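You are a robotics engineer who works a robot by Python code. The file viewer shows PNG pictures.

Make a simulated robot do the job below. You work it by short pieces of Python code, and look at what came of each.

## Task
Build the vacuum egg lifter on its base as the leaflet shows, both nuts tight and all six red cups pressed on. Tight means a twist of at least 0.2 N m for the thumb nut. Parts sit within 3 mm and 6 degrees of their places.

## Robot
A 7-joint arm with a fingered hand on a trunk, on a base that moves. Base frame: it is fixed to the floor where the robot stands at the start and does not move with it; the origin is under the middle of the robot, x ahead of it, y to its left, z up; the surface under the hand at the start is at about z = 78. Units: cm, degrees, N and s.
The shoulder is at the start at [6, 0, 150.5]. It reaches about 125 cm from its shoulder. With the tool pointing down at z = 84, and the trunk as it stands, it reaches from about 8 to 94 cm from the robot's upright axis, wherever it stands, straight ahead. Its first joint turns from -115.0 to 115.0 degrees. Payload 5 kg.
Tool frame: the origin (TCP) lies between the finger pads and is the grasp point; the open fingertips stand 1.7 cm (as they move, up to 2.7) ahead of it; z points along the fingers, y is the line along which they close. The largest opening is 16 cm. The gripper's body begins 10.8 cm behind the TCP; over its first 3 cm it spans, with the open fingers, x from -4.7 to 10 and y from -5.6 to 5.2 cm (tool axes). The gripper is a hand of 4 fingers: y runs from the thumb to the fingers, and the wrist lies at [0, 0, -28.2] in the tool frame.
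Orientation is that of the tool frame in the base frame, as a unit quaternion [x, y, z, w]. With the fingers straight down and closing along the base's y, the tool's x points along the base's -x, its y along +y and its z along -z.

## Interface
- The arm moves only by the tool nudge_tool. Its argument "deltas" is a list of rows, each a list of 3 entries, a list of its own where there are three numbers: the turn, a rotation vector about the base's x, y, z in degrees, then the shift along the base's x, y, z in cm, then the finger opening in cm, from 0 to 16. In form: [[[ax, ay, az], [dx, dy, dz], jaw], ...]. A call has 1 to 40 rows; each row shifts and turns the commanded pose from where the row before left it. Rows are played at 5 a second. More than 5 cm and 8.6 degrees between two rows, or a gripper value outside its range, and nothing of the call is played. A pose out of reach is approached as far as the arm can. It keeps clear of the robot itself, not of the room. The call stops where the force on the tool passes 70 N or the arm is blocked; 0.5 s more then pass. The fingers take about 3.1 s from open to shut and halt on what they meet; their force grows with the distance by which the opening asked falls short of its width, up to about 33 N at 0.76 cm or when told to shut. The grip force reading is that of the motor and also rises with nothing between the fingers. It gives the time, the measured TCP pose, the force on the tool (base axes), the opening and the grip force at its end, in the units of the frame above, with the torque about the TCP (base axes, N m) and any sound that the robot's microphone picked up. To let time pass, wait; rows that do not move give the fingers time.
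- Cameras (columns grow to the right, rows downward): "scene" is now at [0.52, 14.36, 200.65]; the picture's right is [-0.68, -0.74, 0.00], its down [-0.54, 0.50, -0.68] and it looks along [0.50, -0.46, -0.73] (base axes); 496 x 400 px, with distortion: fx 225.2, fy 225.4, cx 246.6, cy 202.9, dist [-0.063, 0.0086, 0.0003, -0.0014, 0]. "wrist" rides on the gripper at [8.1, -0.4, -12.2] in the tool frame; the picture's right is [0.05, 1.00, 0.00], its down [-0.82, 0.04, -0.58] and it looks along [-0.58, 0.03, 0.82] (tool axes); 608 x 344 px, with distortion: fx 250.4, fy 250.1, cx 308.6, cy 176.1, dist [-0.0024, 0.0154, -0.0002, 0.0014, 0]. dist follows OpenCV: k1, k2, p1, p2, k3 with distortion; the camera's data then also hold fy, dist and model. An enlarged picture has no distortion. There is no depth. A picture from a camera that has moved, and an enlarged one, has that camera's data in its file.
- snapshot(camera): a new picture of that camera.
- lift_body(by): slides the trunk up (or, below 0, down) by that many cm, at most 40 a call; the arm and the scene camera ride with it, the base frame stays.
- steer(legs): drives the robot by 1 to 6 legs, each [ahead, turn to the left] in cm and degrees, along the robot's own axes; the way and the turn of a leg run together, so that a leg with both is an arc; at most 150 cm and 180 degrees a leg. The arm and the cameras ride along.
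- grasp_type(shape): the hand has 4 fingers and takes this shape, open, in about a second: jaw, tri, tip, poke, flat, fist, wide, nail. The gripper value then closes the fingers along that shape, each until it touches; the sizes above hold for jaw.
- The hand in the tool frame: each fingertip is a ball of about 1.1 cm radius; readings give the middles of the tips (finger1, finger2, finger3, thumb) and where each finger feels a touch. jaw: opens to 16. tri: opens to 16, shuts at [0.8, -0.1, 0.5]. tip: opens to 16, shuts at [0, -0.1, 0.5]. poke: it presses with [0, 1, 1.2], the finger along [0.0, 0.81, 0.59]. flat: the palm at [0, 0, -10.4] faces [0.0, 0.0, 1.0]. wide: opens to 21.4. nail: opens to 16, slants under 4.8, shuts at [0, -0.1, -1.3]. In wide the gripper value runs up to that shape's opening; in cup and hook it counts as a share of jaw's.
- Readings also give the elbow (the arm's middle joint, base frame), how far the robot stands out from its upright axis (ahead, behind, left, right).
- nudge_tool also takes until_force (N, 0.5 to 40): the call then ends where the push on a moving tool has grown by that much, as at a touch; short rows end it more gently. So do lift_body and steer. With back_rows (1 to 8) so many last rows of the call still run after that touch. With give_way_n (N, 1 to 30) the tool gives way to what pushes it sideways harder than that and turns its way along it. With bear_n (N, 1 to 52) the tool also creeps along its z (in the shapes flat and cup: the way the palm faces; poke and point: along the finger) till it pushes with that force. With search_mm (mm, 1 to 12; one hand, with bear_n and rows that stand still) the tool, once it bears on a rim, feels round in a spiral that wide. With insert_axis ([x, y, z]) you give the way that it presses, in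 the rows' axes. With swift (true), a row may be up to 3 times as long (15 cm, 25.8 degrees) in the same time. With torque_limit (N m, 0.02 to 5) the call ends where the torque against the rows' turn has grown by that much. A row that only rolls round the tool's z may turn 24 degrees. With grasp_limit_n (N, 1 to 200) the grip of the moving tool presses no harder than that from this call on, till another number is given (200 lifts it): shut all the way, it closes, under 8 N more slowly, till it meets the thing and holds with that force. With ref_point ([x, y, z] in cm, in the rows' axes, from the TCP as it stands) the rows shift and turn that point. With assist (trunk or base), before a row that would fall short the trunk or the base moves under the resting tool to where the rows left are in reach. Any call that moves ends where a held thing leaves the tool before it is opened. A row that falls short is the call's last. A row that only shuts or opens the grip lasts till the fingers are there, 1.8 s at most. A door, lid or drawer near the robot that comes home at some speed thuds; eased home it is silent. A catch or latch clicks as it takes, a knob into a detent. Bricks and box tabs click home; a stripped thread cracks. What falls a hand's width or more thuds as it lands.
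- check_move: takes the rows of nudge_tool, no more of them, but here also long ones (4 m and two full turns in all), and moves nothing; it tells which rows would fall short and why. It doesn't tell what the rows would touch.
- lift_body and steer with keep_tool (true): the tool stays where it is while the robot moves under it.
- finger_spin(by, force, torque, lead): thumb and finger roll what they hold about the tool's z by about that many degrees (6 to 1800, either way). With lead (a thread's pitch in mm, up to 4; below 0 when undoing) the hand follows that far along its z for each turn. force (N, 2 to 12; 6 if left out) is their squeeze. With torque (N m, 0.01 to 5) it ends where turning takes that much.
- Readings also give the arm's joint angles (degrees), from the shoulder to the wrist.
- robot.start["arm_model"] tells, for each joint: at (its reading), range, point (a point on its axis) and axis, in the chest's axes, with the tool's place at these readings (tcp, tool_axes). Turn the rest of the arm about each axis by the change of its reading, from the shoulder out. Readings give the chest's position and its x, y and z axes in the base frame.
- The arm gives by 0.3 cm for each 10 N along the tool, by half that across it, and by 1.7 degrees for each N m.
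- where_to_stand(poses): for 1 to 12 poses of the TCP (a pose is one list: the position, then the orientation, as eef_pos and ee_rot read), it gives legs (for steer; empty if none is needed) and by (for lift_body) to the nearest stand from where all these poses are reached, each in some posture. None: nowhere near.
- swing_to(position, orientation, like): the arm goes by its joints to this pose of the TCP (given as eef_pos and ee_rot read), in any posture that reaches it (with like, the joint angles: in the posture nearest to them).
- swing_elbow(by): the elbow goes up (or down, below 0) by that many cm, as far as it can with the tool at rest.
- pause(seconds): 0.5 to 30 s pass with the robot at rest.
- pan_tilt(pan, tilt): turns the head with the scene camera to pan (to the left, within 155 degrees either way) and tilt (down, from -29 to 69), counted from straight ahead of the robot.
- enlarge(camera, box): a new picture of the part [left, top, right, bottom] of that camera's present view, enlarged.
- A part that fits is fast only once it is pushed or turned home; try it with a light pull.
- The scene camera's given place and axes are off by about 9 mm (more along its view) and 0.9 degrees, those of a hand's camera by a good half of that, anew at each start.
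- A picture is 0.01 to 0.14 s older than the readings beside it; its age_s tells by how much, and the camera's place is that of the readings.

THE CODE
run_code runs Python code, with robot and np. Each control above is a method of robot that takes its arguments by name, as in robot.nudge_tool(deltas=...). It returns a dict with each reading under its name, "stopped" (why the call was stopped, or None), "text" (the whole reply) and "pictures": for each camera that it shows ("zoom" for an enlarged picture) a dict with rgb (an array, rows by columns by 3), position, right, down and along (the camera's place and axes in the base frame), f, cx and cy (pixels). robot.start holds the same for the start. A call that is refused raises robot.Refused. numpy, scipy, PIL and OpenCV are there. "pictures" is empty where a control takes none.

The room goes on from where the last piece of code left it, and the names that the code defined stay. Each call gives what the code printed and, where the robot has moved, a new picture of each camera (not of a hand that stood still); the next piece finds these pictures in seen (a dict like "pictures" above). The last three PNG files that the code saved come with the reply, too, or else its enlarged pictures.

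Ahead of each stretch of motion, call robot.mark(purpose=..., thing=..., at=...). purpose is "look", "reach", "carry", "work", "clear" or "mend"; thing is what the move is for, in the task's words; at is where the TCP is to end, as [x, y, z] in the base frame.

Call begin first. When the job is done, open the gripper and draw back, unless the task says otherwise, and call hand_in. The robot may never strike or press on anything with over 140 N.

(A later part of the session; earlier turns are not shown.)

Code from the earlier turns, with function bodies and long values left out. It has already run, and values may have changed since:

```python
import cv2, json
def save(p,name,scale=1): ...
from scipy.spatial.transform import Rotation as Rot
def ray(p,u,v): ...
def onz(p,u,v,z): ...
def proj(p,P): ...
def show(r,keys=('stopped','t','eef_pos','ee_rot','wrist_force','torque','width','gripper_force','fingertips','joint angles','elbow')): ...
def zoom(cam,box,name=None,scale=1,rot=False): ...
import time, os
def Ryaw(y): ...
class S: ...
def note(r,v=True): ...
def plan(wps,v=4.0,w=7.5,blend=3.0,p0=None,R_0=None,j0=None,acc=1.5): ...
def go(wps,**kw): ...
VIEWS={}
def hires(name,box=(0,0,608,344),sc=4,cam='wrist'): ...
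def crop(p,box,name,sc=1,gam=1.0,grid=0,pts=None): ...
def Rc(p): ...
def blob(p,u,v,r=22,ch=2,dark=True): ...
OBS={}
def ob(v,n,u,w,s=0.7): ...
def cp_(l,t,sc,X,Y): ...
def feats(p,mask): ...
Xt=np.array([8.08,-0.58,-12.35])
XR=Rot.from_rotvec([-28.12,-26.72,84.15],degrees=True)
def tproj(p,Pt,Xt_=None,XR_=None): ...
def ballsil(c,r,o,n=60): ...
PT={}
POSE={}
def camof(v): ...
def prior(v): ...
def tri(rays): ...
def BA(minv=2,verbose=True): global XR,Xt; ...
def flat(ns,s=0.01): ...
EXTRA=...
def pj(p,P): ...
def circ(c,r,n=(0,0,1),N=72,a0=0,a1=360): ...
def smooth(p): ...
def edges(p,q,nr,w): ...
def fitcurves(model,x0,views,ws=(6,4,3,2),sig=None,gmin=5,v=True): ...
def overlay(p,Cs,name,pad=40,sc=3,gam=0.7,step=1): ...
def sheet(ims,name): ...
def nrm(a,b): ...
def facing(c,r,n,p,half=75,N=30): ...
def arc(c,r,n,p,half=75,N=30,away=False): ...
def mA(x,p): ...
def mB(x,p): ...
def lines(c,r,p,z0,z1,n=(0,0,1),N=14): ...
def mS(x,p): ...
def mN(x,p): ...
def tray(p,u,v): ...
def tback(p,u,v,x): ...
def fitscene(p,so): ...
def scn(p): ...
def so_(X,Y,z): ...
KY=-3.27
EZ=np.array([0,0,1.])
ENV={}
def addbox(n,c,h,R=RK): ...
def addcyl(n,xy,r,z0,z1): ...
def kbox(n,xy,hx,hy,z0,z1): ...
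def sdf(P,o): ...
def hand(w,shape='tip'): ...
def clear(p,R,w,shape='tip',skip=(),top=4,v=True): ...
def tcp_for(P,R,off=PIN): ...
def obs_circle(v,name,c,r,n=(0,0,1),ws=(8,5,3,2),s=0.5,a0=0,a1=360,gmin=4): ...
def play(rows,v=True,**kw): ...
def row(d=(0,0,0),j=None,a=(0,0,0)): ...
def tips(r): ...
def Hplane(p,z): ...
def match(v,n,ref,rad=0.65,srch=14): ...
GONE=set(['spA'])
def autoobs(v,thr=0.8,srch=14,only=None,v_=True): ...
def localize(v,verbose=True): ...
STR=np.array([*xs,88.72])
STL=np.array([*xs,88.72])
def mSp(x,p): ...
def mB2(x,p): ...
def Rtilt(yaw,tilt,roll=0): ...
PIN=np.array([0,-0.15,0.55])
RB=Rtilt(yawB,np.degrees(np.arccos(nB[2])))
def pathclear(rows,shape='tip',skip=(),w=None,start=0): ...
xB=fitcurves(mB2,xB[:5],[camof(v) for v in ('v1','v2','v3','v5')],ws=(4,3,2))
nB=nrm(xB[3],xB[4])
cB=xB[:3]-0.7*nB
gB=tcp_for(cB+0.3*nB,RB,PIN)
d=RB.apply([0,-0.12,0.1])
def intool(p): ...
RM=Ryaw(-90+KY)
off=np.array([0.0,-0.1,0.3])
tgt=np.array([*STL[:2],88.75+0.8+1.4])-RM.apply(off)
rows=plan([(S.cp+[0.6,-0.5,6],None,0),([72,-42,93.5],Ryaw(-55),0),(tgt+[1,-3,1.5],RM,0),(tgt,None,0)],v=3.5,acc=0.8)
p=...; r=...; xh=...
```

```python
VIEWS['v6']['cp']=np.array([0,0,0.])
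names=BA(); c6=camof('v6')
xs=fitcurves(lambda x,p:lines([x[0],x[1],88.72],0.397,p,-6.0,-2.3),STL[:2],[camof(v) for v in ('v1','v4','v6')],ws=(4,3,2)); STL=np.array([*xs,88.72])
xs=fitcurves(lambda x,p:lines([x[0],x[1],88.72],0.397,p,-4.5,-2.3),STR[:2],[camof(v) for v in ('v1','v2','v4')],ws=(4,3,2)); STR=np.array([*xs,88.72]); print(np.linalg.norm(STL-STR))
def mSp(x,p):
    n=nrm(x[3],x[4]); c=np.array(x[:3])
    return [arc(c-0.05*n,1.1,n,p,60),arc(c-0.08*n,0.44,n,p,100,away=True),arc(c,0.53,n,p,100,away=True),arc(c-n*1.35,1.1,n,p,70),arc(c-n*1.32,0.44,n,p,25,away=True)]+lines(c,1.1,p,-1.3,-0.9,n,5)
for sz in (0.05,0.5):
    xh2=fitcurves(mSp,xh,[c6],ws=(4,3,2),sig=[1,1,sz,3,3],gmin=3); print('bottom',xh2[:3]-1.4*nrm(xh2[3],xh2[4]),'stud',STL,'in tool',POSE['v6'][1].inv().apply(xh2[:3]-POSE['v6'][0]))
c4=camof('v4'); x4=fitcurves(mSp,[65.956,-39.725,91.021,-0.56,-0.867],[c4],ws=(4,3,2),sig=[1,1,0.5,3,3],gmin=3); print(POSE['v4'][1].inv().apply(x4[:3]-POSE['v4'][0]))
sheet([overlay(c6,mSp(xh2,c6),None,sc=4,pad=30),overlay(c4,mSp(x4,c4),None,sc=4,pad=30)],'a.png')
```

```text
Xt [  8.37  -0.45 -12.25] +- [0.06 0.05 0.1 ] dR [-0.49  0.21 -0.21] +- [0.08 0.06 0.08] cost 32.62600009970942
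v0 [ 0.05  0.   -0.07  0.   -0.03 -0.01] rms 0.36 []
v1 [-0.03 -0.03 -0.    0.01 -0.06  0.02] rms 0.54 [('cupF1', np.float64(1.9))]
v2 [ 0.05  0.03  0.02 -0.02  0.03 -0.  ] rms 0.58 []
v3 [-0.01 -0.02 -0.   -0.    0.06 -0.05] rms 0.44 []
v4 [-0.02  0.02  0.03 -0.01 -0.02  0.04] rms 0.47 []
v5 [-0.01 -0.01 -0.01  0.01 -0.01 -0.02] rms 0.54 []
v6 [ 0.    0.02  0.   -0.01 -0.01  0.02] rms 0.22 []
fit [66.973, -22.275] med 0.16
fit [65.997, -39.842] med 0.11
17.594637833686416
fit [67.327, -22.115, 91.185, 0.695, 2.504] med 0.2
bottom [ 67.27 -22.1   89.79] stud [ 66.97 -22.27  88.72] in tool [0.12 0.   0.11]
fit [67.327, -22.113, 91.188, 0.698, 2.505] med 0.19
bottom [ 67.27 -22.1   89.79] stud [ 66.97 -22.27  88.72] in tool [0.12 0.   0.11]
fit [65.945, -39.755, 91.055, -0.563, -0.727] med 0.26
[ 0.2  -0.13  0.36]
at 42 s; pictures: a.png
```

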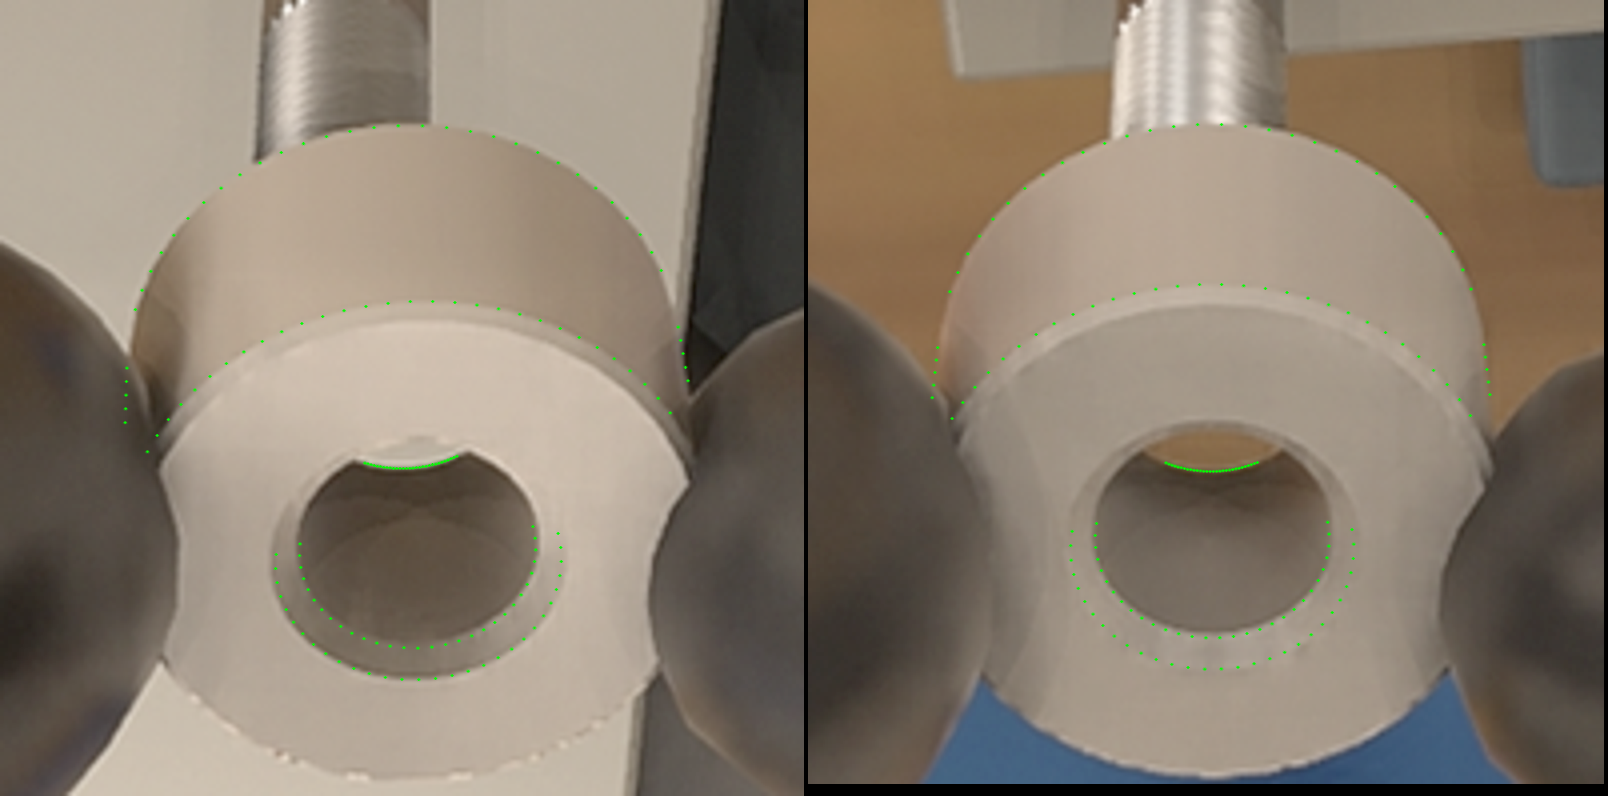

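```python
S.cp=POSE['v6'][0].copy()
rows=[row((-0.31,-0.165,-0.3)),row((0,0,-0.3)),row((0,0,-0.3)),row((0,0,-0.2)),row((0,0,-0.3))]+[row((0,0,-0.5))]*11+[row((0,0,-0.25)),row((0,0,-0.15))]+[row((0,0,-0.1))]*3
r=play(rows,until_force=3); tips(r); print(r['joint angles'])
```

```text
t 46.2 stop stopped in row 20: the force on the tool changed by as much as was asked; the commanded pose now lies on the row's line, as far along as the tool got p [ 66.85 -22.48  84.  ] cmd [ 66.85 -22.48  84.  ] rot err [-0.24  0.09  0.19] F [1.3, 0.1, 2.7] T [-0.04, -0.02, -0.01] w 1.86 g 3.5
    ['touch: [-, [0.03, 1.26, 0.98], -, [-0.14, -1.06, 0.48]]', "joints allow a turn about the tool's z of: [230.0, -260.0]", "stopped in row 20: the force on the tool changed by as much as was asked; the commanded pose now lies on the row's line, as far along as the tool got"]
tips [0.01, 1.84, 0.58] [-0.03, -2.16, 0.37] touch [None, [0.03, 1.26, 0.98], None, [-0.14, -1.06, 0.48]]
[-8.4, 76.5, 0.3, 101.1, -9.1, 2.3, 20.6]
at 46 s; pictures: scene, wrist
```

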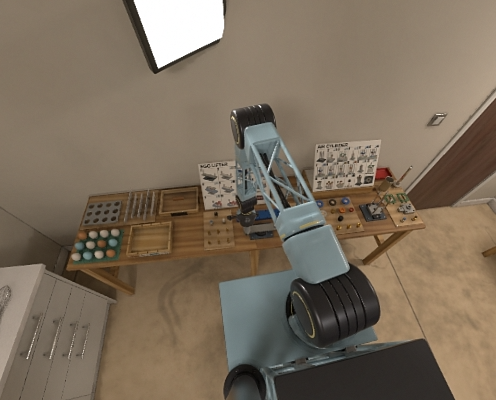

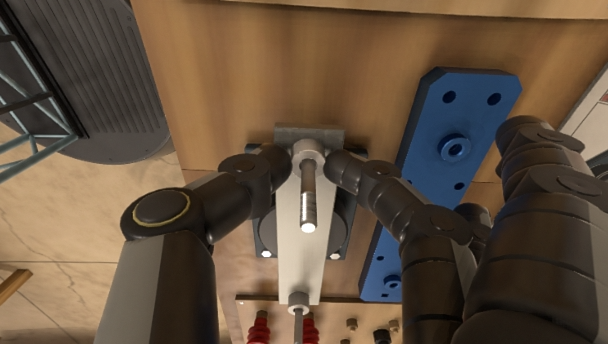

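```python
C0=(STL+STR)/2; C0[2]=0; d=STL-STR; KY=-np.degrees(np.arctan2(d[0],d[1])); print('base yaw',KY)
RK=Rot.from_euler('z',KY,degrees=True); EX=RK.apply([1,0,0]); EY=RK.apply([0,1,0])
HN=['mN1','mN2','mN3','mF1','mF2','mF3']; MC=np.mean([PT[n] for n in HN],0)
d=PT['mN1']+PT['mF1']-PT['mN3']-PT['mF3']; MY=-np.degrees(np.arctan2(d[0],d[1])); print('manifold',MC,MY)
RMn=Rot.from_euler('z',MY,degrees=True)
for n in PT:
    if n[0]=='m' or 'boss' in n: print(n,RMn.inv().apply(PT[n]-MC))
def seg(a,b,N=25): return np.linspace(np.array(a,float),np.array(b,float),N)
def mM(x,p): return [MC+RMn.apply(seg([-x[0],-6,0],[-x[0],12,0])),MC+RMn.apply(seg([x[1],-6,0],[x[1],12,0])),MC+RMn.apply(seg([-x[0],-6,-x[2]],[-x[0],12,-x[2]]))]
xm=fitcurves(mM,[2.9,2.9,1.8],[camof('v1'),camof('v0')],ws=(6,4,2))
c6=camof('v6')
for n,a in dict(pl1=(1403,470,78.9),pl2=(1026,450,78.9),pl3=(1343,860,78.9),bar1=(1322,380,82.23),bar2=(1119,372,82.23),e1=(1700,218,79.8)).items(): print(n,RK.inv().apply(onz(c6,*a)-C0),RMn.inv().apply(onz(c6,*a)-MC))
```

```text
base yaw -3.1799937467214185
manifold [ 77.07 -31.89  79.82] -3.142165163198068
bossL [-0.01  8.8   0.74]
bossR [-0.01 -8.78  0.75]
mF0 [ 1.5  12.29 -0.  ]
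mF1 [ 2.2  5.  -0. ]
mF2 [2.2 0.  0. ]
mF3 [ 2.2 -5.  -0. ]
mN0 [-1.5  12.29 -0.  ]
mN1 [-2.2  5.   0. ]
mN2 [-2.2 -0.  -0. ]
mN3 [-2.2 -5.   0. ]
mSq [ -0.   -12.29  -0.  ]
mcNR [ -2.98 -12.96  -0.  ]
mcNR2 [ -2.17 -13.76  -0.  ]
fit [3.003, 3.011, 1.691] med 0.07
pl1 [ 4.84  7.2  78.9 ] [-5.78  7.45 -0.92]
pl2 [-4.9  7.2 78.9] [-15.51   7.46  -0.92]
pl3 [ 4.95 -6.89 78.9 ] [-5.67 -6.64 -0.92]
bar1 [ 2.14 10.47 82.23] [-8.47 10.72  2.41]
bar2 [-2.17 10.4  82.23] [-12.78  10.66   2.41]
e1 [10.18 13.64 79.8 ] [-0.43 13.88 -0.02]
at 46 s; pictures: none, as the robot has not moved
```

```python
addcyl('spL',STL,1.1,82.2,83.65); addcyl('stL',STL,0.4,82,88.75); addcyl('stR',STR,0.4,82,88.75)
kbox('basep',C0,4.9,7.1,78,78.9); kbox('bar',C0,2.2,10.5,81.4,82.23); kbox('mani',MC,3.0,13.8,78,79.8)
robot.mark(purpose='clear',thing='second spacer',at=S.cp.tolist())
r=robot.grasp_type(shape='jaw'); S.jaw=16.0; note(r); print(r['fingertips'])
RM=Ryaw(-90+MY); gM=np.array([*MC[:2],80.1])+0.4*EX
robot.mark(purpose='reach',thing='blue bar',at=gM.tolist())
S.cp=np.array([66.93,-22.35,84.02])
rows=plan([(S.cp+[1,-3,2.5],None,15),(gM+[-2,1,7.5],RM,9),(gM+[0,0,4.5],None,7.2),(gM+[0,0,2.3],None,7.2)],v=3)
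if pathclear(rows,'jaw')>0.3:
    r=play(rows); print(r['fingertips'],r['joint angles'])
    p=hires('v7'); autoobs('v7'); c7=localize('v7')
    crop(p,(0,0,2432,1376),'a.png',0.6,grid=100,pts=pj(c7,np.vstack(list(PT.values()))))
```

```text
t 47.1 stop None p [ 66.8  -22.47  83.99] cmd [ 66.85 -22.48  84.  ] rot err [-0.16  0.17  0.19] F [-0.9, 0.0, 0.8] T [0.01, 0.0, 0.02] w 15.97 g 0.0
[[3.03, 9.12, 0.64], [0.01, 8.28, 0.87], [-2.98, 9.12, 0.6], [0.0, -8.8, 0.62]]
path clearance [(1.41, 8, ('th', 'mani')), (1.42, 8, ('th', 'ped')), (1.85, 8, ('f1', 'mani')), (1.85, 8, ('f2', 'mani')), (1.85, 8, ('f3', 'mani'))]
t 49.4 stop None p [ 77.5  -32.07  82.43] cmd [ 77.47 -31.92  82.4 ] rot err [-0.07  0.25  0.06] F [0.3, 0.4, 0.6] T [-0.04, -0.02, 0.01] w 7.81 g 5.2
    ["joints allow a turn about the tool's z of: [220.0, -220.0]"]
[[3.11, 4.7, 0.59], [-0.07, 4.75, 0.63], [-2.99, 4.68, 0.6], [0.01, -5.39, 0.55]] [3.5, 81.2, 3.3, 84.3, -13.0, 14.9, 12.7]
matched [('bossR', 0.87), ('mF1', 0.82), ('mF2', 0.92), ('mF3', 0.96), ('mN1', 0.8), ('mN2', 0.93), ('mN3', 0.98), ('mSq', 0.97), ('nutA', 0.91)]
v7 pose [ 77.48 -32.06  82.38] d [-0.06 -0.05 -0.04  0.03 -0.01 -0.04] n 9 rms 0.34 []
at 50 s; pictures: scene, wrist, a.png
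```

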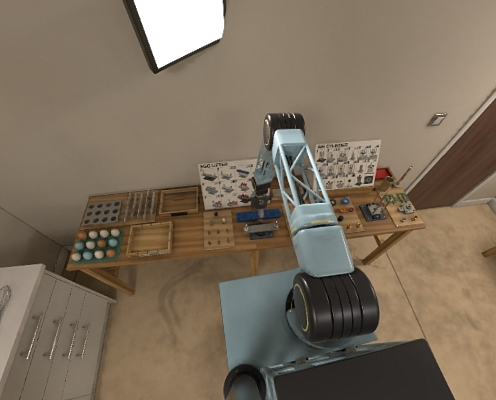

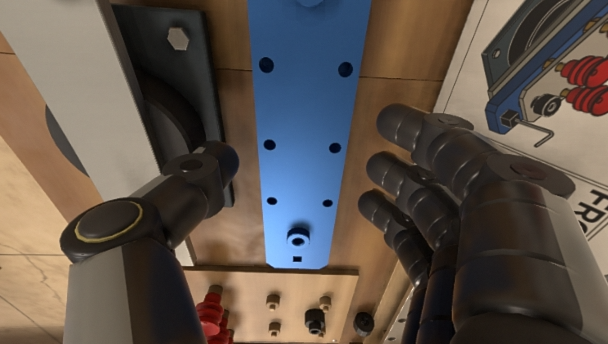

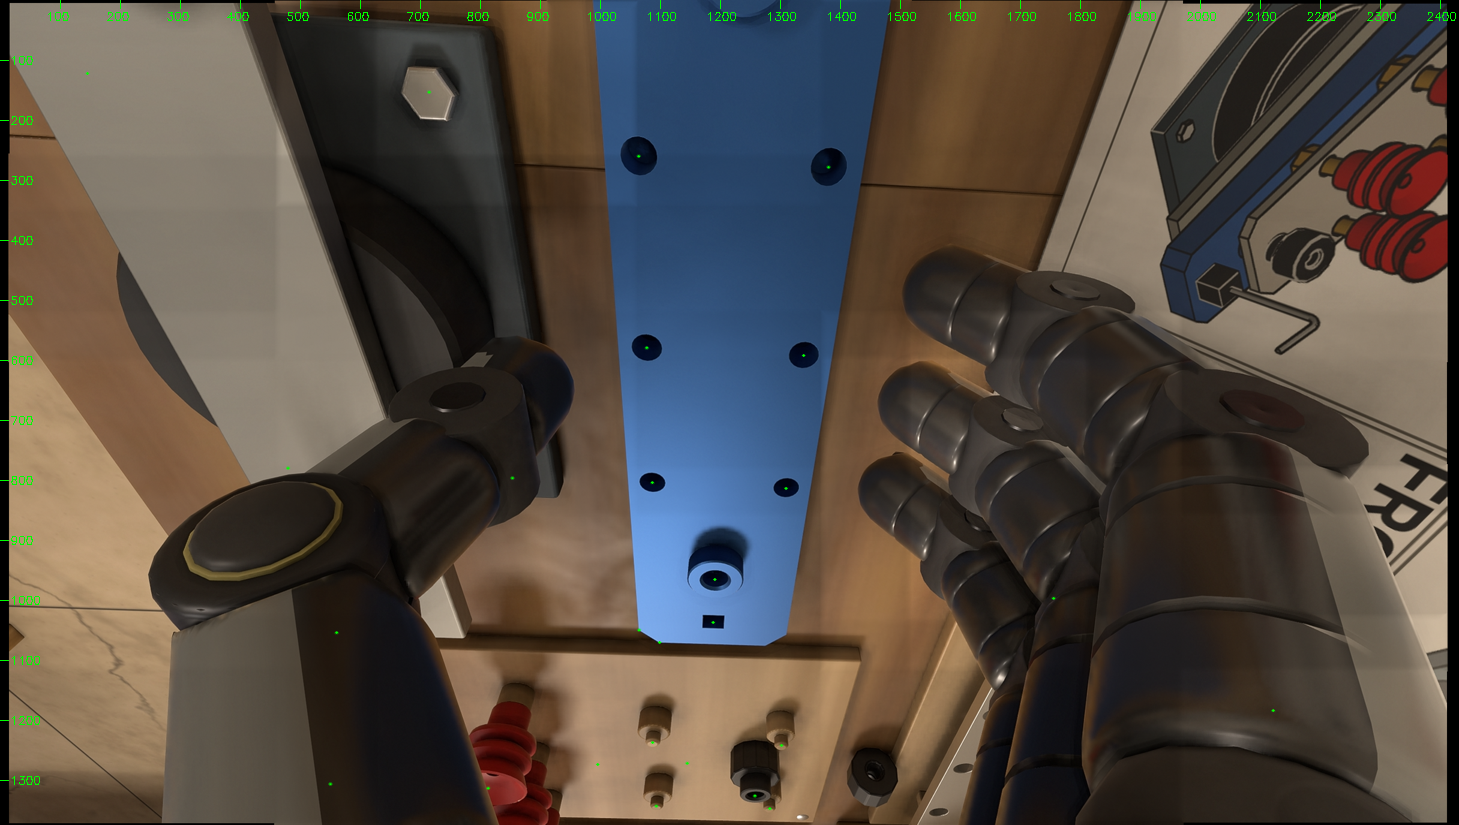

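```python
S.cp=POSE['v7'][0].copy()
dd=gM-S.cp
rows=[row((dd[0],dd[1],-0.2)),row((0,0,-0.3)),row((0,0,-0.5)),row((0,0,-0.5)),row((0,0,-0.35)),row((0,0,-0.2)),row((0,0,-0.15)),row((0,0,-0.08))]
r=play(rows,until_force=3); tips(r); print(r['fingertips'])
```

```text
t 51.4 stop None p [ 77.34 -31.9   80.18] cmd [ 77.47 -31.92  80.1 ] rot err [-0.16  0.17  0.06] F [0.2, 0.6, -1.2] T [0.01, -0.03, 0.04] w 7.22 g 0.1
    ["joints allow a turn about the tool's z of: [220.0, -230.0]"]
tips [-0.07, 4.75, 0.63] [0.0, -4.96, 0.43] touch None
[[3.11, 4.7, 0.59], [-0.07, 4.75, 0.63], [-3.05, 4.58, 0.57], [0.0, -4.96, 0.43]]
at 51 s; pictures: scene, wrist
```

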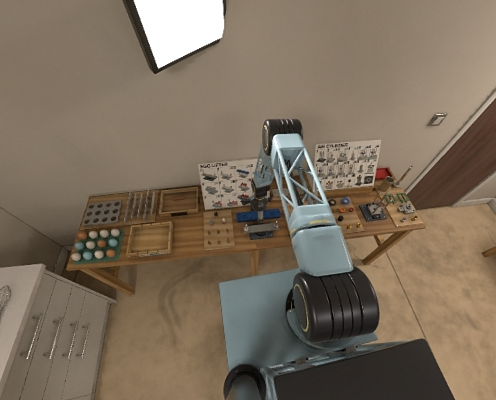

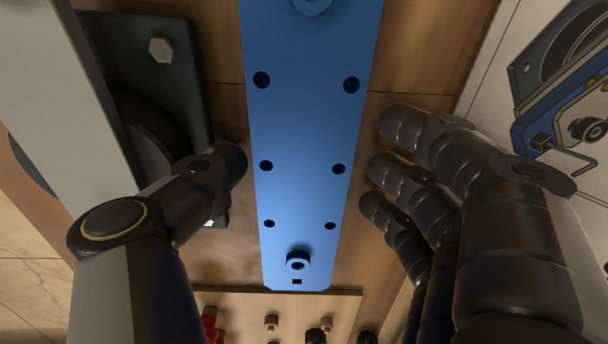

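```python
r=play([row(-0.15*EX+[0,0,-0.06],j=6.6),row(-0.15*EX,j=6.2),row(j=0)],grasp_limit_n=18); tips(r); print(r['fingertips'])
```

```text
t 53.2 stop None p [ 77.09 -31.98  80.05] cmd [ 77.17 -31.9   80.04] rot err [-0.24  0.09 -0.1 ] F [-0.4, 0.0, 0.1] T [-0.01, -0.06, -0.03] w 5.53 g 18.6
    ['touch: [[3.05, 2.87, 0.6], [0.03, 2.89, 0.61], [-3.03, 2.92, 0.62], [0.0, -3.09, 0.48]]', "joints allow a turn about the tool's z of: [220.0, -220.0]"]
tips [0.06, 3.69, 0.56] [-0.01, -4.05, 0.35] touch [[3.05, 2.87, 0.6], [0.03, 2.89, 0.61], [-3.03, 2.92, 0.62], [0.0, -3.09, 0.48]]
[[2.93, 3.69, 0.58], [0.06, 3.69, 0.56], [-3.01, 3.9, 0.57], [-0.01, -4.05, 0.35]]
at 53 s; pictures: scene, wrist
```

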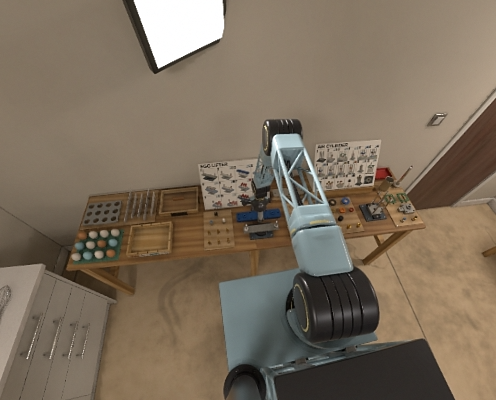

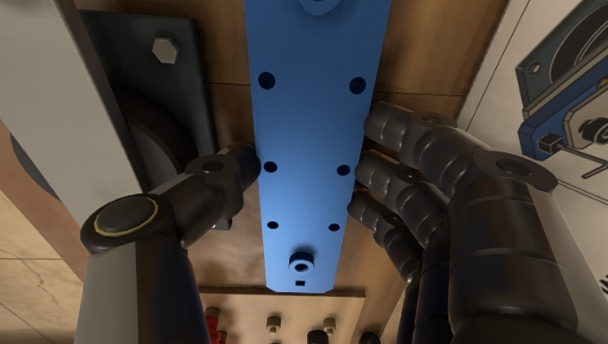

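```python
MLOC={n:RMn.inv().apply(PT[n]-MC) for n in PT if n[0]=='m' or 'boss' in n}
for n in list(MLOC): GONE.add(n)
del ENV['mani'],ENV['bossL'],ENV['bossR']
tgt=np.array([*C0[:2],91.7])+(np.array([77.12,-31.94,0])-[*MC[:2],0])
robot.mark(purpose='carry',thing='blue bar',at=(tgt-[0,0,6]).tolist())
rows=plan([(S.cp+[0,0,3],None,0),(S.cp+[-1.5,0,12.8],None,0),(tgt+[1,0,1],None,0),(tgt,Ryaw(-90+KY),0)],v=2.5,acc=0.5,blend=2.5)
r=play(rows); tips(r); print(r['joint angles'])
p=hires('v8'); autoobs('v8'); c8=localize('v8')
crop(p,(0,0,2432,1376),'a.png',0.6,grid=100,pts=pj(c8,np.vstack([PT[n] for n in PT if n not in GONE])))
```

```text
t 56.3 stop None p [ 66.53 -31.05  91.84] cmd [ 66.53 -31.1   91.7 ] rot err [0.17 0.16 0.02] F [-0.4, 0.4, -5.8] T [0.0, 0.0, -0.02] w 5.53 g 18.1
    ['touch: [[2.99, 2.91, 0.56], [0.02, 2.83, 0.53], [-3.09, 2.83, 0.58], [-0.01, -3.07, 0.39]]', "joints allow a turn about the tool's z of: [240.0, -250.0]"]
tips [0.06, 3.69, 0.56] [-0.01, -4.05, 0.35] touch [[2.99, 2.91, 0.56], [0.02, 2.83, 0.53], [-3.09, 2.83, 0.58], [-0.01, -3.07, 0.39]]
[1.0, 67.6, 0.9, 109.0, -11.5, 3.7, 13.9]
matched [('nutA', 0.89), ('pegN2', 0.8), ('pegS2', 0.85)]
v8 pose [ 66.55 -31.08  91.77] d [-0.04  0.01  0.   -0.01  0.02 -0.02] n 3 rms 0.69 []
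at 56 s; pictures: scene, wrist, a.png
```

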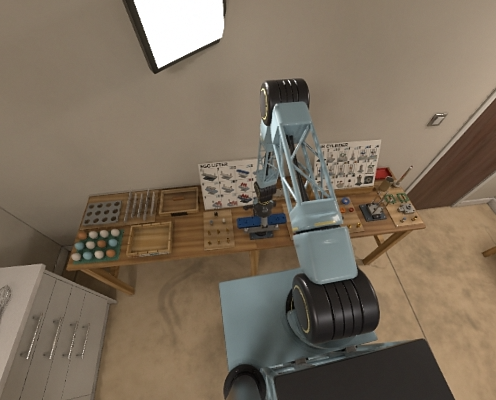

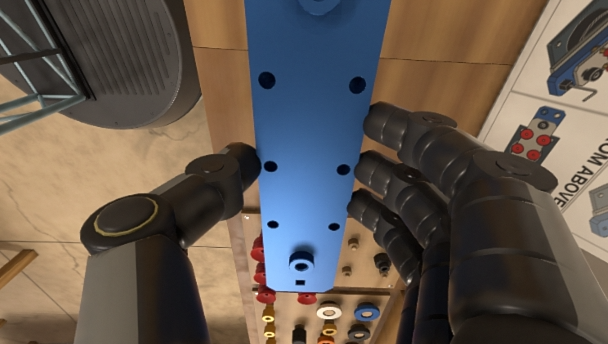

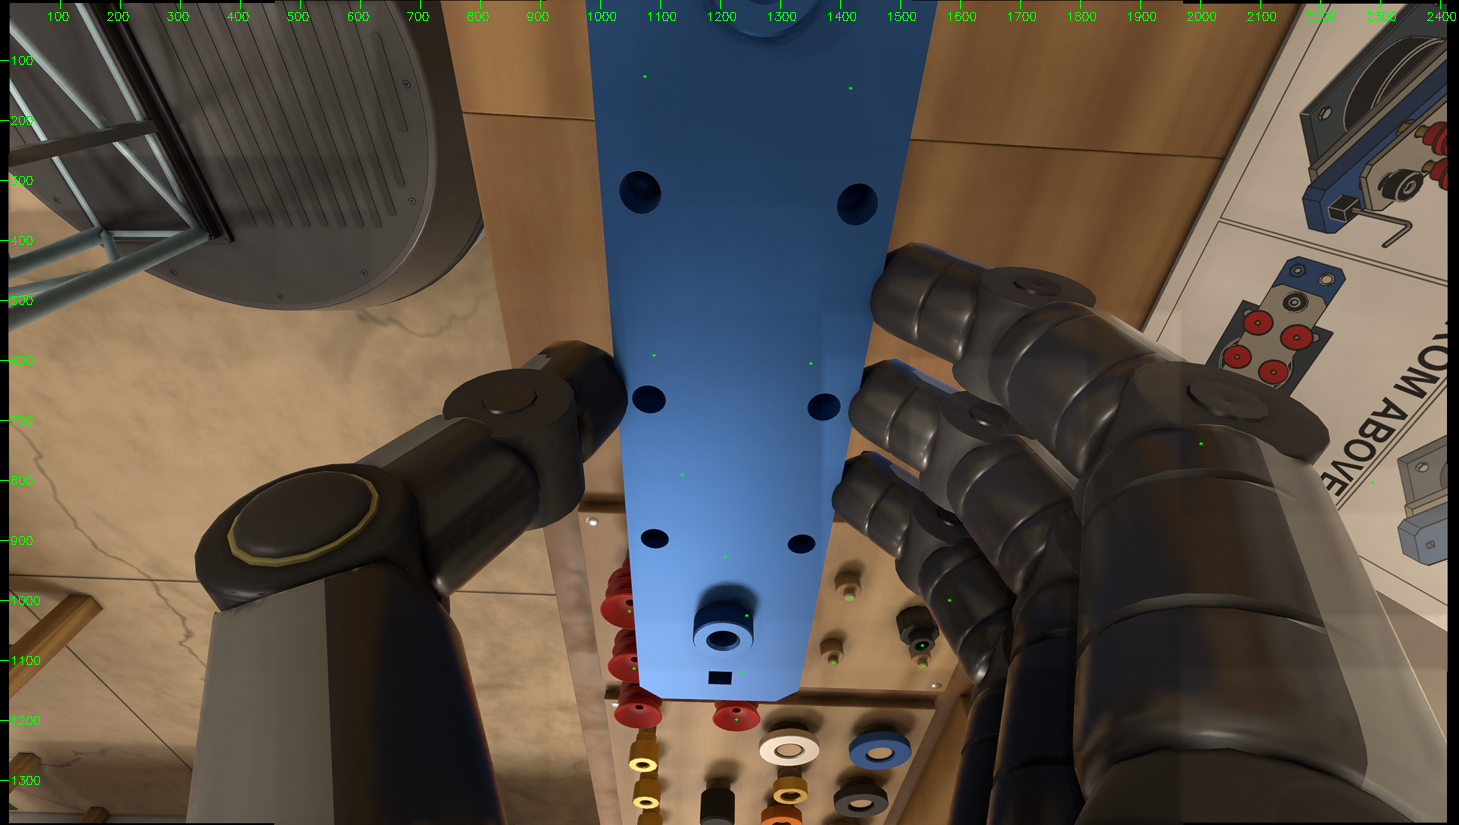

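```python
def plane_basis(n):
    n=np.array(n,float); n/=np.linalg.norm(n); a=np.cross([0,1,0],n); a/=np.linalg.norm(a); return n,a,np.cross(n,a)
def Hpl(p,P,n):
    n,a,b=plane_basis(n); K=np.array([[p['f'],0,p['cx']],[0,p['f'],p['cy']],[0,0,1]]); M=np.stack([p['right'],p['down'],p['along']])
    return K@M@np.stack([a,b,P-p['position']],1)
def hit(p,u,v,P0,n):
    d=ray(p,u,v); return p['position']+d*((P0-p['position'])@n)/(d@n)
def pmatch(p,q,P,n,h=30,srch=10):
    uv=pj(p,P)[0]; u0,v0=int(round(uv[0])),int(round(uv[1])); Hh,Ww=p['rgb'].shape[:2]
    if u0-h-srch<14 or v0-h-srch<5 or u0+h+srch>=Ww-14 or v0+h+srch>=Hh-2: return None
    H=np.array([[1,0,h-u0],[0,1,h-v0],[0,0,1.]])@Hpl(p,P,n)@np.linalg.inv(Hpl(q,P,n))
    T=cv2.warpPerspective(q['rgb'],H,(2*h+1,2*h+1),flags=cv2.INTER_CUBIC).astype(np.float32)
    if T.std()<2: return None
    I=p['rgb'][v0-h-srch:v0+h+srch+1,u0-h-srch:u0+h+srch+1].astype(np.float32)
    g=lambda a: (lambda b: cv2.GaussianBlur(b,(0,0),1.2)-cv2.GaussianBlur(b,(0,0),6))(np.sqrt(np.maximum(a,0)))
    m=cv2.matchTemplate(g(I),g(T),cv2.TM_CCOEFF_NORMED); _,sc,_,(x,y)=cv2.minMaxLoc(m)
    if min(x,y)<1 or max(x,y)>2*srch-1: return None
    cxx=m[y,x-1]-2*m[y,x]+m[y,x+1]; cyy=m[y-1,x]-2*m[y,x]+m[y+1,x]; cxy=(m[y+1,x+1]-m[y+1,x-1]-m[y-1,x+1]+m[y-1,x-1])/4
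    Hs=-np.array([[cxx,cxy],[cxy,cyy]]); ev=np.linalg.eigvalsh(Hs)
    if ev[0]<0.15*ev[1]: return None
    dx=np.linalg.solve(Hs,[(m[y,x+1]-m[y,x-1])/2,(m[y+1,x]-m[y-1,x])/2])
    return uv+np.array([x-srch,y-srch])+dx,sc
LF=np.array([PT['lf%d'%i] for i in range(4)]); LP=LF.mean(0); LN=np.linalg.svd(LF-LP)[2][2]; LN*=np.sign(LN[2]); print(LP,LN)
# leaflet landmarks, seen from several views
c1=camof('v1'); g=cv2.cvtColor(c1['rgb'],cv2.COLOR_RGB2GRAY); mk=np.zeros_like(g); mk[760:1200,920:1560]=1
cs_=cv2.goodFeaturesToTrack(g,45,0.05,55,mask=mk,blockSize=15)[:,0]
NORM={}
for i,q in enumerate(cs_):
    n='L%d'%i; PT[n]=hit(c1,*q,LP,LN); NORM[n]=LN; ob('v1',n,*q,0.5)
for i,(v,q,z) in enumerate([('v6',(997,1033),78.9),('v6',(1513,1244),78.9)]):
    n='riv%d'%i; PT[n]=onz(camof(v),*q,z); NORM[n]=EZ; ob(v,n,*q,0.8)
def autoobs(v,thr=0.8,srch=12,v_=True):
    POSE.setdefault(v,prior(v)); p=camof(v); got=[]; cams={w:camof(w) for w in POSE}
    for n in list(PT):
        if n in GONE or n.startswith('lf') or n.startswith('cup') or (v,n) in OBS: continue
        refs=[w for (w,m) in OBS if m==n and w!=v and w in POSE]; d=PT[n]-p['position']
        if not refs or d@p['along']<4: continue
        refs.sort(key=lambda w:-(lambda e:e/np.linalg.norm(e))(PT[n]-cams[w]['position'])@d)
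        nn=NORM.get(n,EZ); h=int(np.clip((1.0 if n[0]=='L' else 0.7)*p['f']/np.linalg.norm(d),12,60))
        for w in refs[:2]:
            m=pmatch(p,cams[w],hit(cams[w],*OBS[(w,n)][:2],PT[n],nn),nn,h,srch)
            if m and m[1]>thr: ob(v,n,*m[0],0.7); got.append(n); break
    if v_: print(v,'matched',got)
    return got
for v in ('v0','v4','v6','v7','v2','v5','v8'): autoobs(v)
for n in [n for n in PT if n[0]=='L']:
    if sum(m==n for w,m in OBS)<2: del PT[n]; del OBS[('v1',n)]
```

```text
[ 88.95 -26.73  83.73] [-0.86  0.05  0.5 ]
v0 matched ['L1', 'L2', 'L7', 'L11', 'L12', 'L13', 'L15', 'L16', 'L17', 'L18', 'L19', 'L20', 'L21', 'L23', 'L24', 'L25', 'L26', 'L28', 'L31', 'L34', 'L35', 'L37', 'L42']
v4 matched ['L1', 'L2', 'L15', 'L16', 'L17', 'L19', 'L23', 'L25', 'L30', 'L39']
v6 matched ['pegN2', 'pegS2', 'L12', 'L13', 'L17', 'L18', 'L24', 'L34']
v7 matched ['L1', 'L20', 'L35', 'L37']
v2 matched []
v5 matched []
v8 matched ['L2', 'L15', 'L17', 'L20', 'L25', 'L31', 'L35', 'L37', 'riv0', 'riv1']
at 56 s; pictures: none, as the robot has not moved
```

```python
def planar(G):
    P=np.array([G[n] for n in G if n[0]=='L' or n.startswith('lf')]); c=P.mean(0); n=np.linalg.svd(P-c,full_matrices=False)[2][2]; n*=np.sign(n[2]); return (P-c)@n/0.02
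EXTRA.append(planar)
t0=time.time(); names=BA(); print(time.time()-t0)
c8=camof('v8')
xs=fitcurves(lambda x,p:lines([x[0],x[1],88.72],0.397,p,-6.0,-2.3),STL[:2],[camof(v) for v in ('v1','v4','v6')],ws=(4,3,2)); STL=np.array([*xs,88.72])
xs=fitcurves(lambda x,p:lines([x[0],x[1],88.72],0.397,p,-4.5,-2.3),STR[:2],[camof(v) for v in ('v1','v2','v4')],ws=(4,3,2)); STR=np.array([*xs,88.72])
C0=(STL+STR)/2; C0[2]=0; d=STL-STR; KY=-np.degrees(np.arctan2(d[0],d[1])); print('base',C0,KY,np.linalg.norm(d))
ML={'mN1':(-2.2,5,0),'mN2':(-2.2,0,0),'mN3':(-2.2,-5,0),'mF1':(2.2,5,0),'mF2':(2.2,0,0),'mF3':(2.2,-5,0),'mSq':(0,-12.3,0),'mN0':(-1.5,12.3,0),'mF0':(1.5,12.3,0)}
def pose6(x): return np.array(x[:3]),Rot.from_euler('xyz',x[3:6],degrees=True)
def mMan(x,p,names=HN):
    t,R=pose6(x); return [t+R.apply(circ(ML[n],x[6],N=36)) for n in names]+[t+R.apply(circ((0,-8.8,0.76),x[7],N=36)),t+R.apply(seg([-2.2,-13.8,0],[2.2,-13.8,0],10))]
xm=fitcurves(mMan,[*C0[:2],91.5,0,0,KY,0.42,1.0],[c8],ws=(12,8,4,2))
t,R=pose6(xm)
print('bore L',t+R.apply([0,8.8,-1.8]),STL,'bore R',t+R.apply([0,-8.8,-1.8]),STR)
overlay(c8,mMan(xm,c8),'a.png',sc=1.2)
sv=hires('s8',(200,185,330,250),6,'scene'); crop(sv,(0,0,780,390),'b.png',1.8,grid=50,pts=pj(scn(sv),np.vstack([t+R.apply(np.array(list(ML.values()))),[PT[n] for n in ('boltNL','boltNR','riv0','riv1')]])))
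```

```text
Xt [  8.35  -0.47 -12.24] +- [0.04 0.04 0.09] dR [-0.5   0.23 -0.21] +- [0.05 0.06 0.08] cost 39.075677496275894
v0 [ 0.04  0.   -0.05 -0.   -0.02 -0.01] rms 0.21 []
v1 [-0.04 -0.04  0.    0.01 -0.06  0.03] rms 0.43 [('cupF1', np.float64(1.9))]
v2 [ 0.05  0.03  0.02 -0.02  0.03  0.01] rms 0.58 []
v3 [-0.01 -0.02 -0.   -0.01  0.06 -0.04] rms 0.45 []
v4 [-0.01  0.02  0.04 -0.   -0.    0.06] rms 0.4 []
v5 [ 0.01 -0.   -0.    0.02 -0.01 -0.  ] rms 0.59 []
v6 [ 0.03  0.02  0.01 -0.03 -0.03 -0.01] rms 0.3 []
v7 [-0.03 -0.05 -0.03  0.05 -0.03 -0.04] rms 0.15 []
v8 [-0.02  0.04 -0.   -0.05  0.04 -0.  ] rms 0.22 []
7.878266096115112
fit [66.984, -22.298] med 0.13
fit [66.012, -39.862] med 0.11
base [ 66.5  -31.08   0.  ] -3.167274231566249 17.59073611908685
fit [66.487, -31.1, 91.488, 0.172, 0.259, -3.085, 0.414, 1.004] med 0.11
bore L [ 66.95 -22.31  89.71] [ 66.98 -22.3   88.72] bore R [ 66.01 -39.88  89.66] [ 66.01 -39.86  88.72]
at 56 s; pictures: a.png, b.png
```

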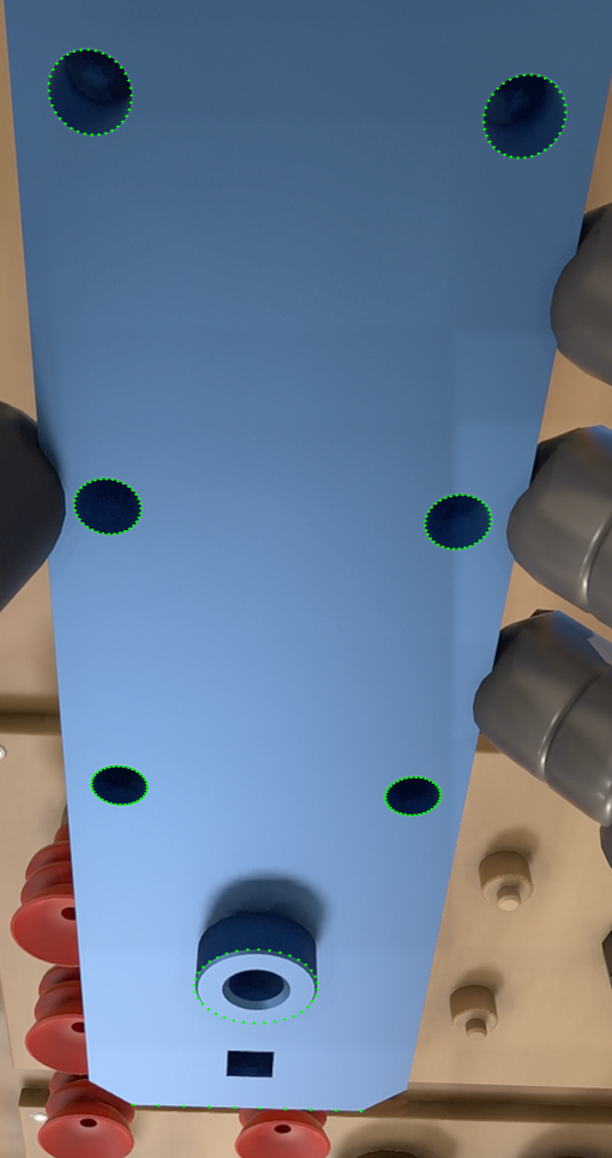

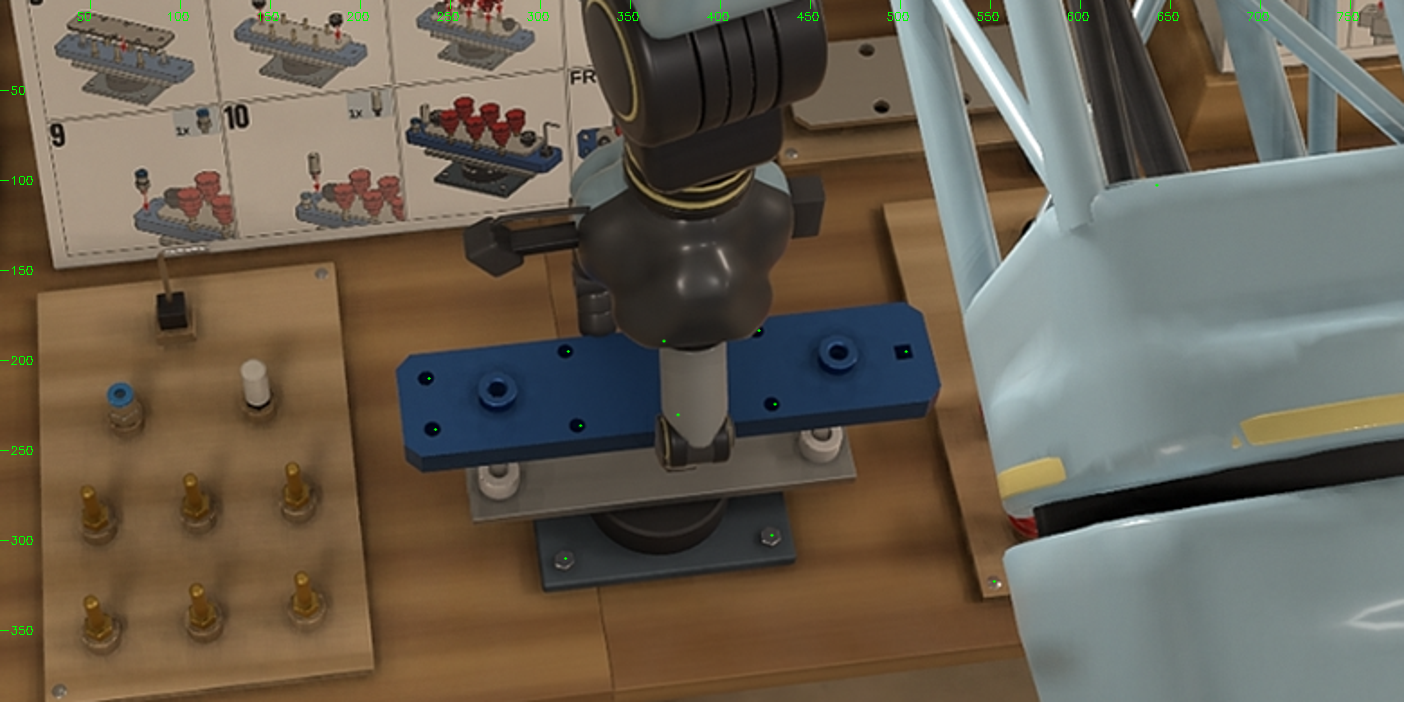

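```python
S.cp=POSE['v8'][0].copy()
rows=[row((0.02,0.015,-0.4)),row((0,0,-0.3)),row((0,0,-0.2)),row((0,0,-0.2)),row((0,0,-0.3))]+[row((0,0,-0.5))]*8+[row((0,0,-0.3)),row((0,0,-0.2))]+[row((0,0,-0.1))]*6
r=play(rows,until_force=6); tips(r)
```

```text
t 60.7 stop stopped in row 19: the force on the tool changed by as much as was asked; the commanded pose now lies on the row's line, as far along as the tool got p [ 66.44 -31.07  85.81] cmd [ 66.44 -31.07  85.81] rot err [0.   0.16 0.02] F [-0.3, 0.4, -4.2] T [-0.05, -0.01, -0.05] w 5.53 g 17.6
    ['touch: [[2.97, 2.82, 0.61], [0.01, 2.91, 0.6], [-3.13, 2.96, 0.6], [0.05, -3.12, 0.33]]', "joints allow a turn about the tool's z of: [240.0, -250.0]", "stopped in row 19: the force on the tool changed by as much as was asked; the commanded pose now lies on the row's line, as far along as the tool got"]
tips [0.06, 3.69, 0.56] [-0.01, -4.05, 0.35] touch [[2.97, 2.82, 0.61], [0.01, 2.91, 0.6], [-3.13, 2.96, 0.6], [0.05, -3.12, 0.33]]
at 61 s; pictures: scene, wrist
```

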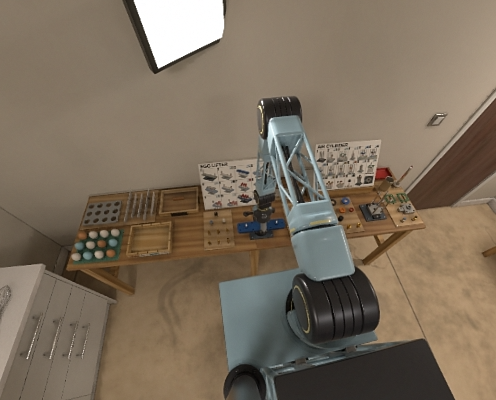

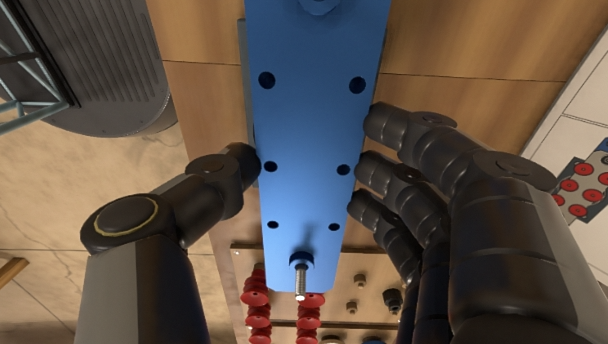

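```python
crop(VIEWS['v1'],(1580,170,2220,700),'a.png',2.2,gam=0.8,grid=50)
crop(VIEWS['s8'],(10,120,220,390),'b.png',4,gam=0.8,grid=20)
crop(VIEWS['v0'],(1100,80,1450,400),'c.png',3,gam=0.7,grid=50)
```

```text
at 61 s; pictures: a.png, b.png, c.png
```

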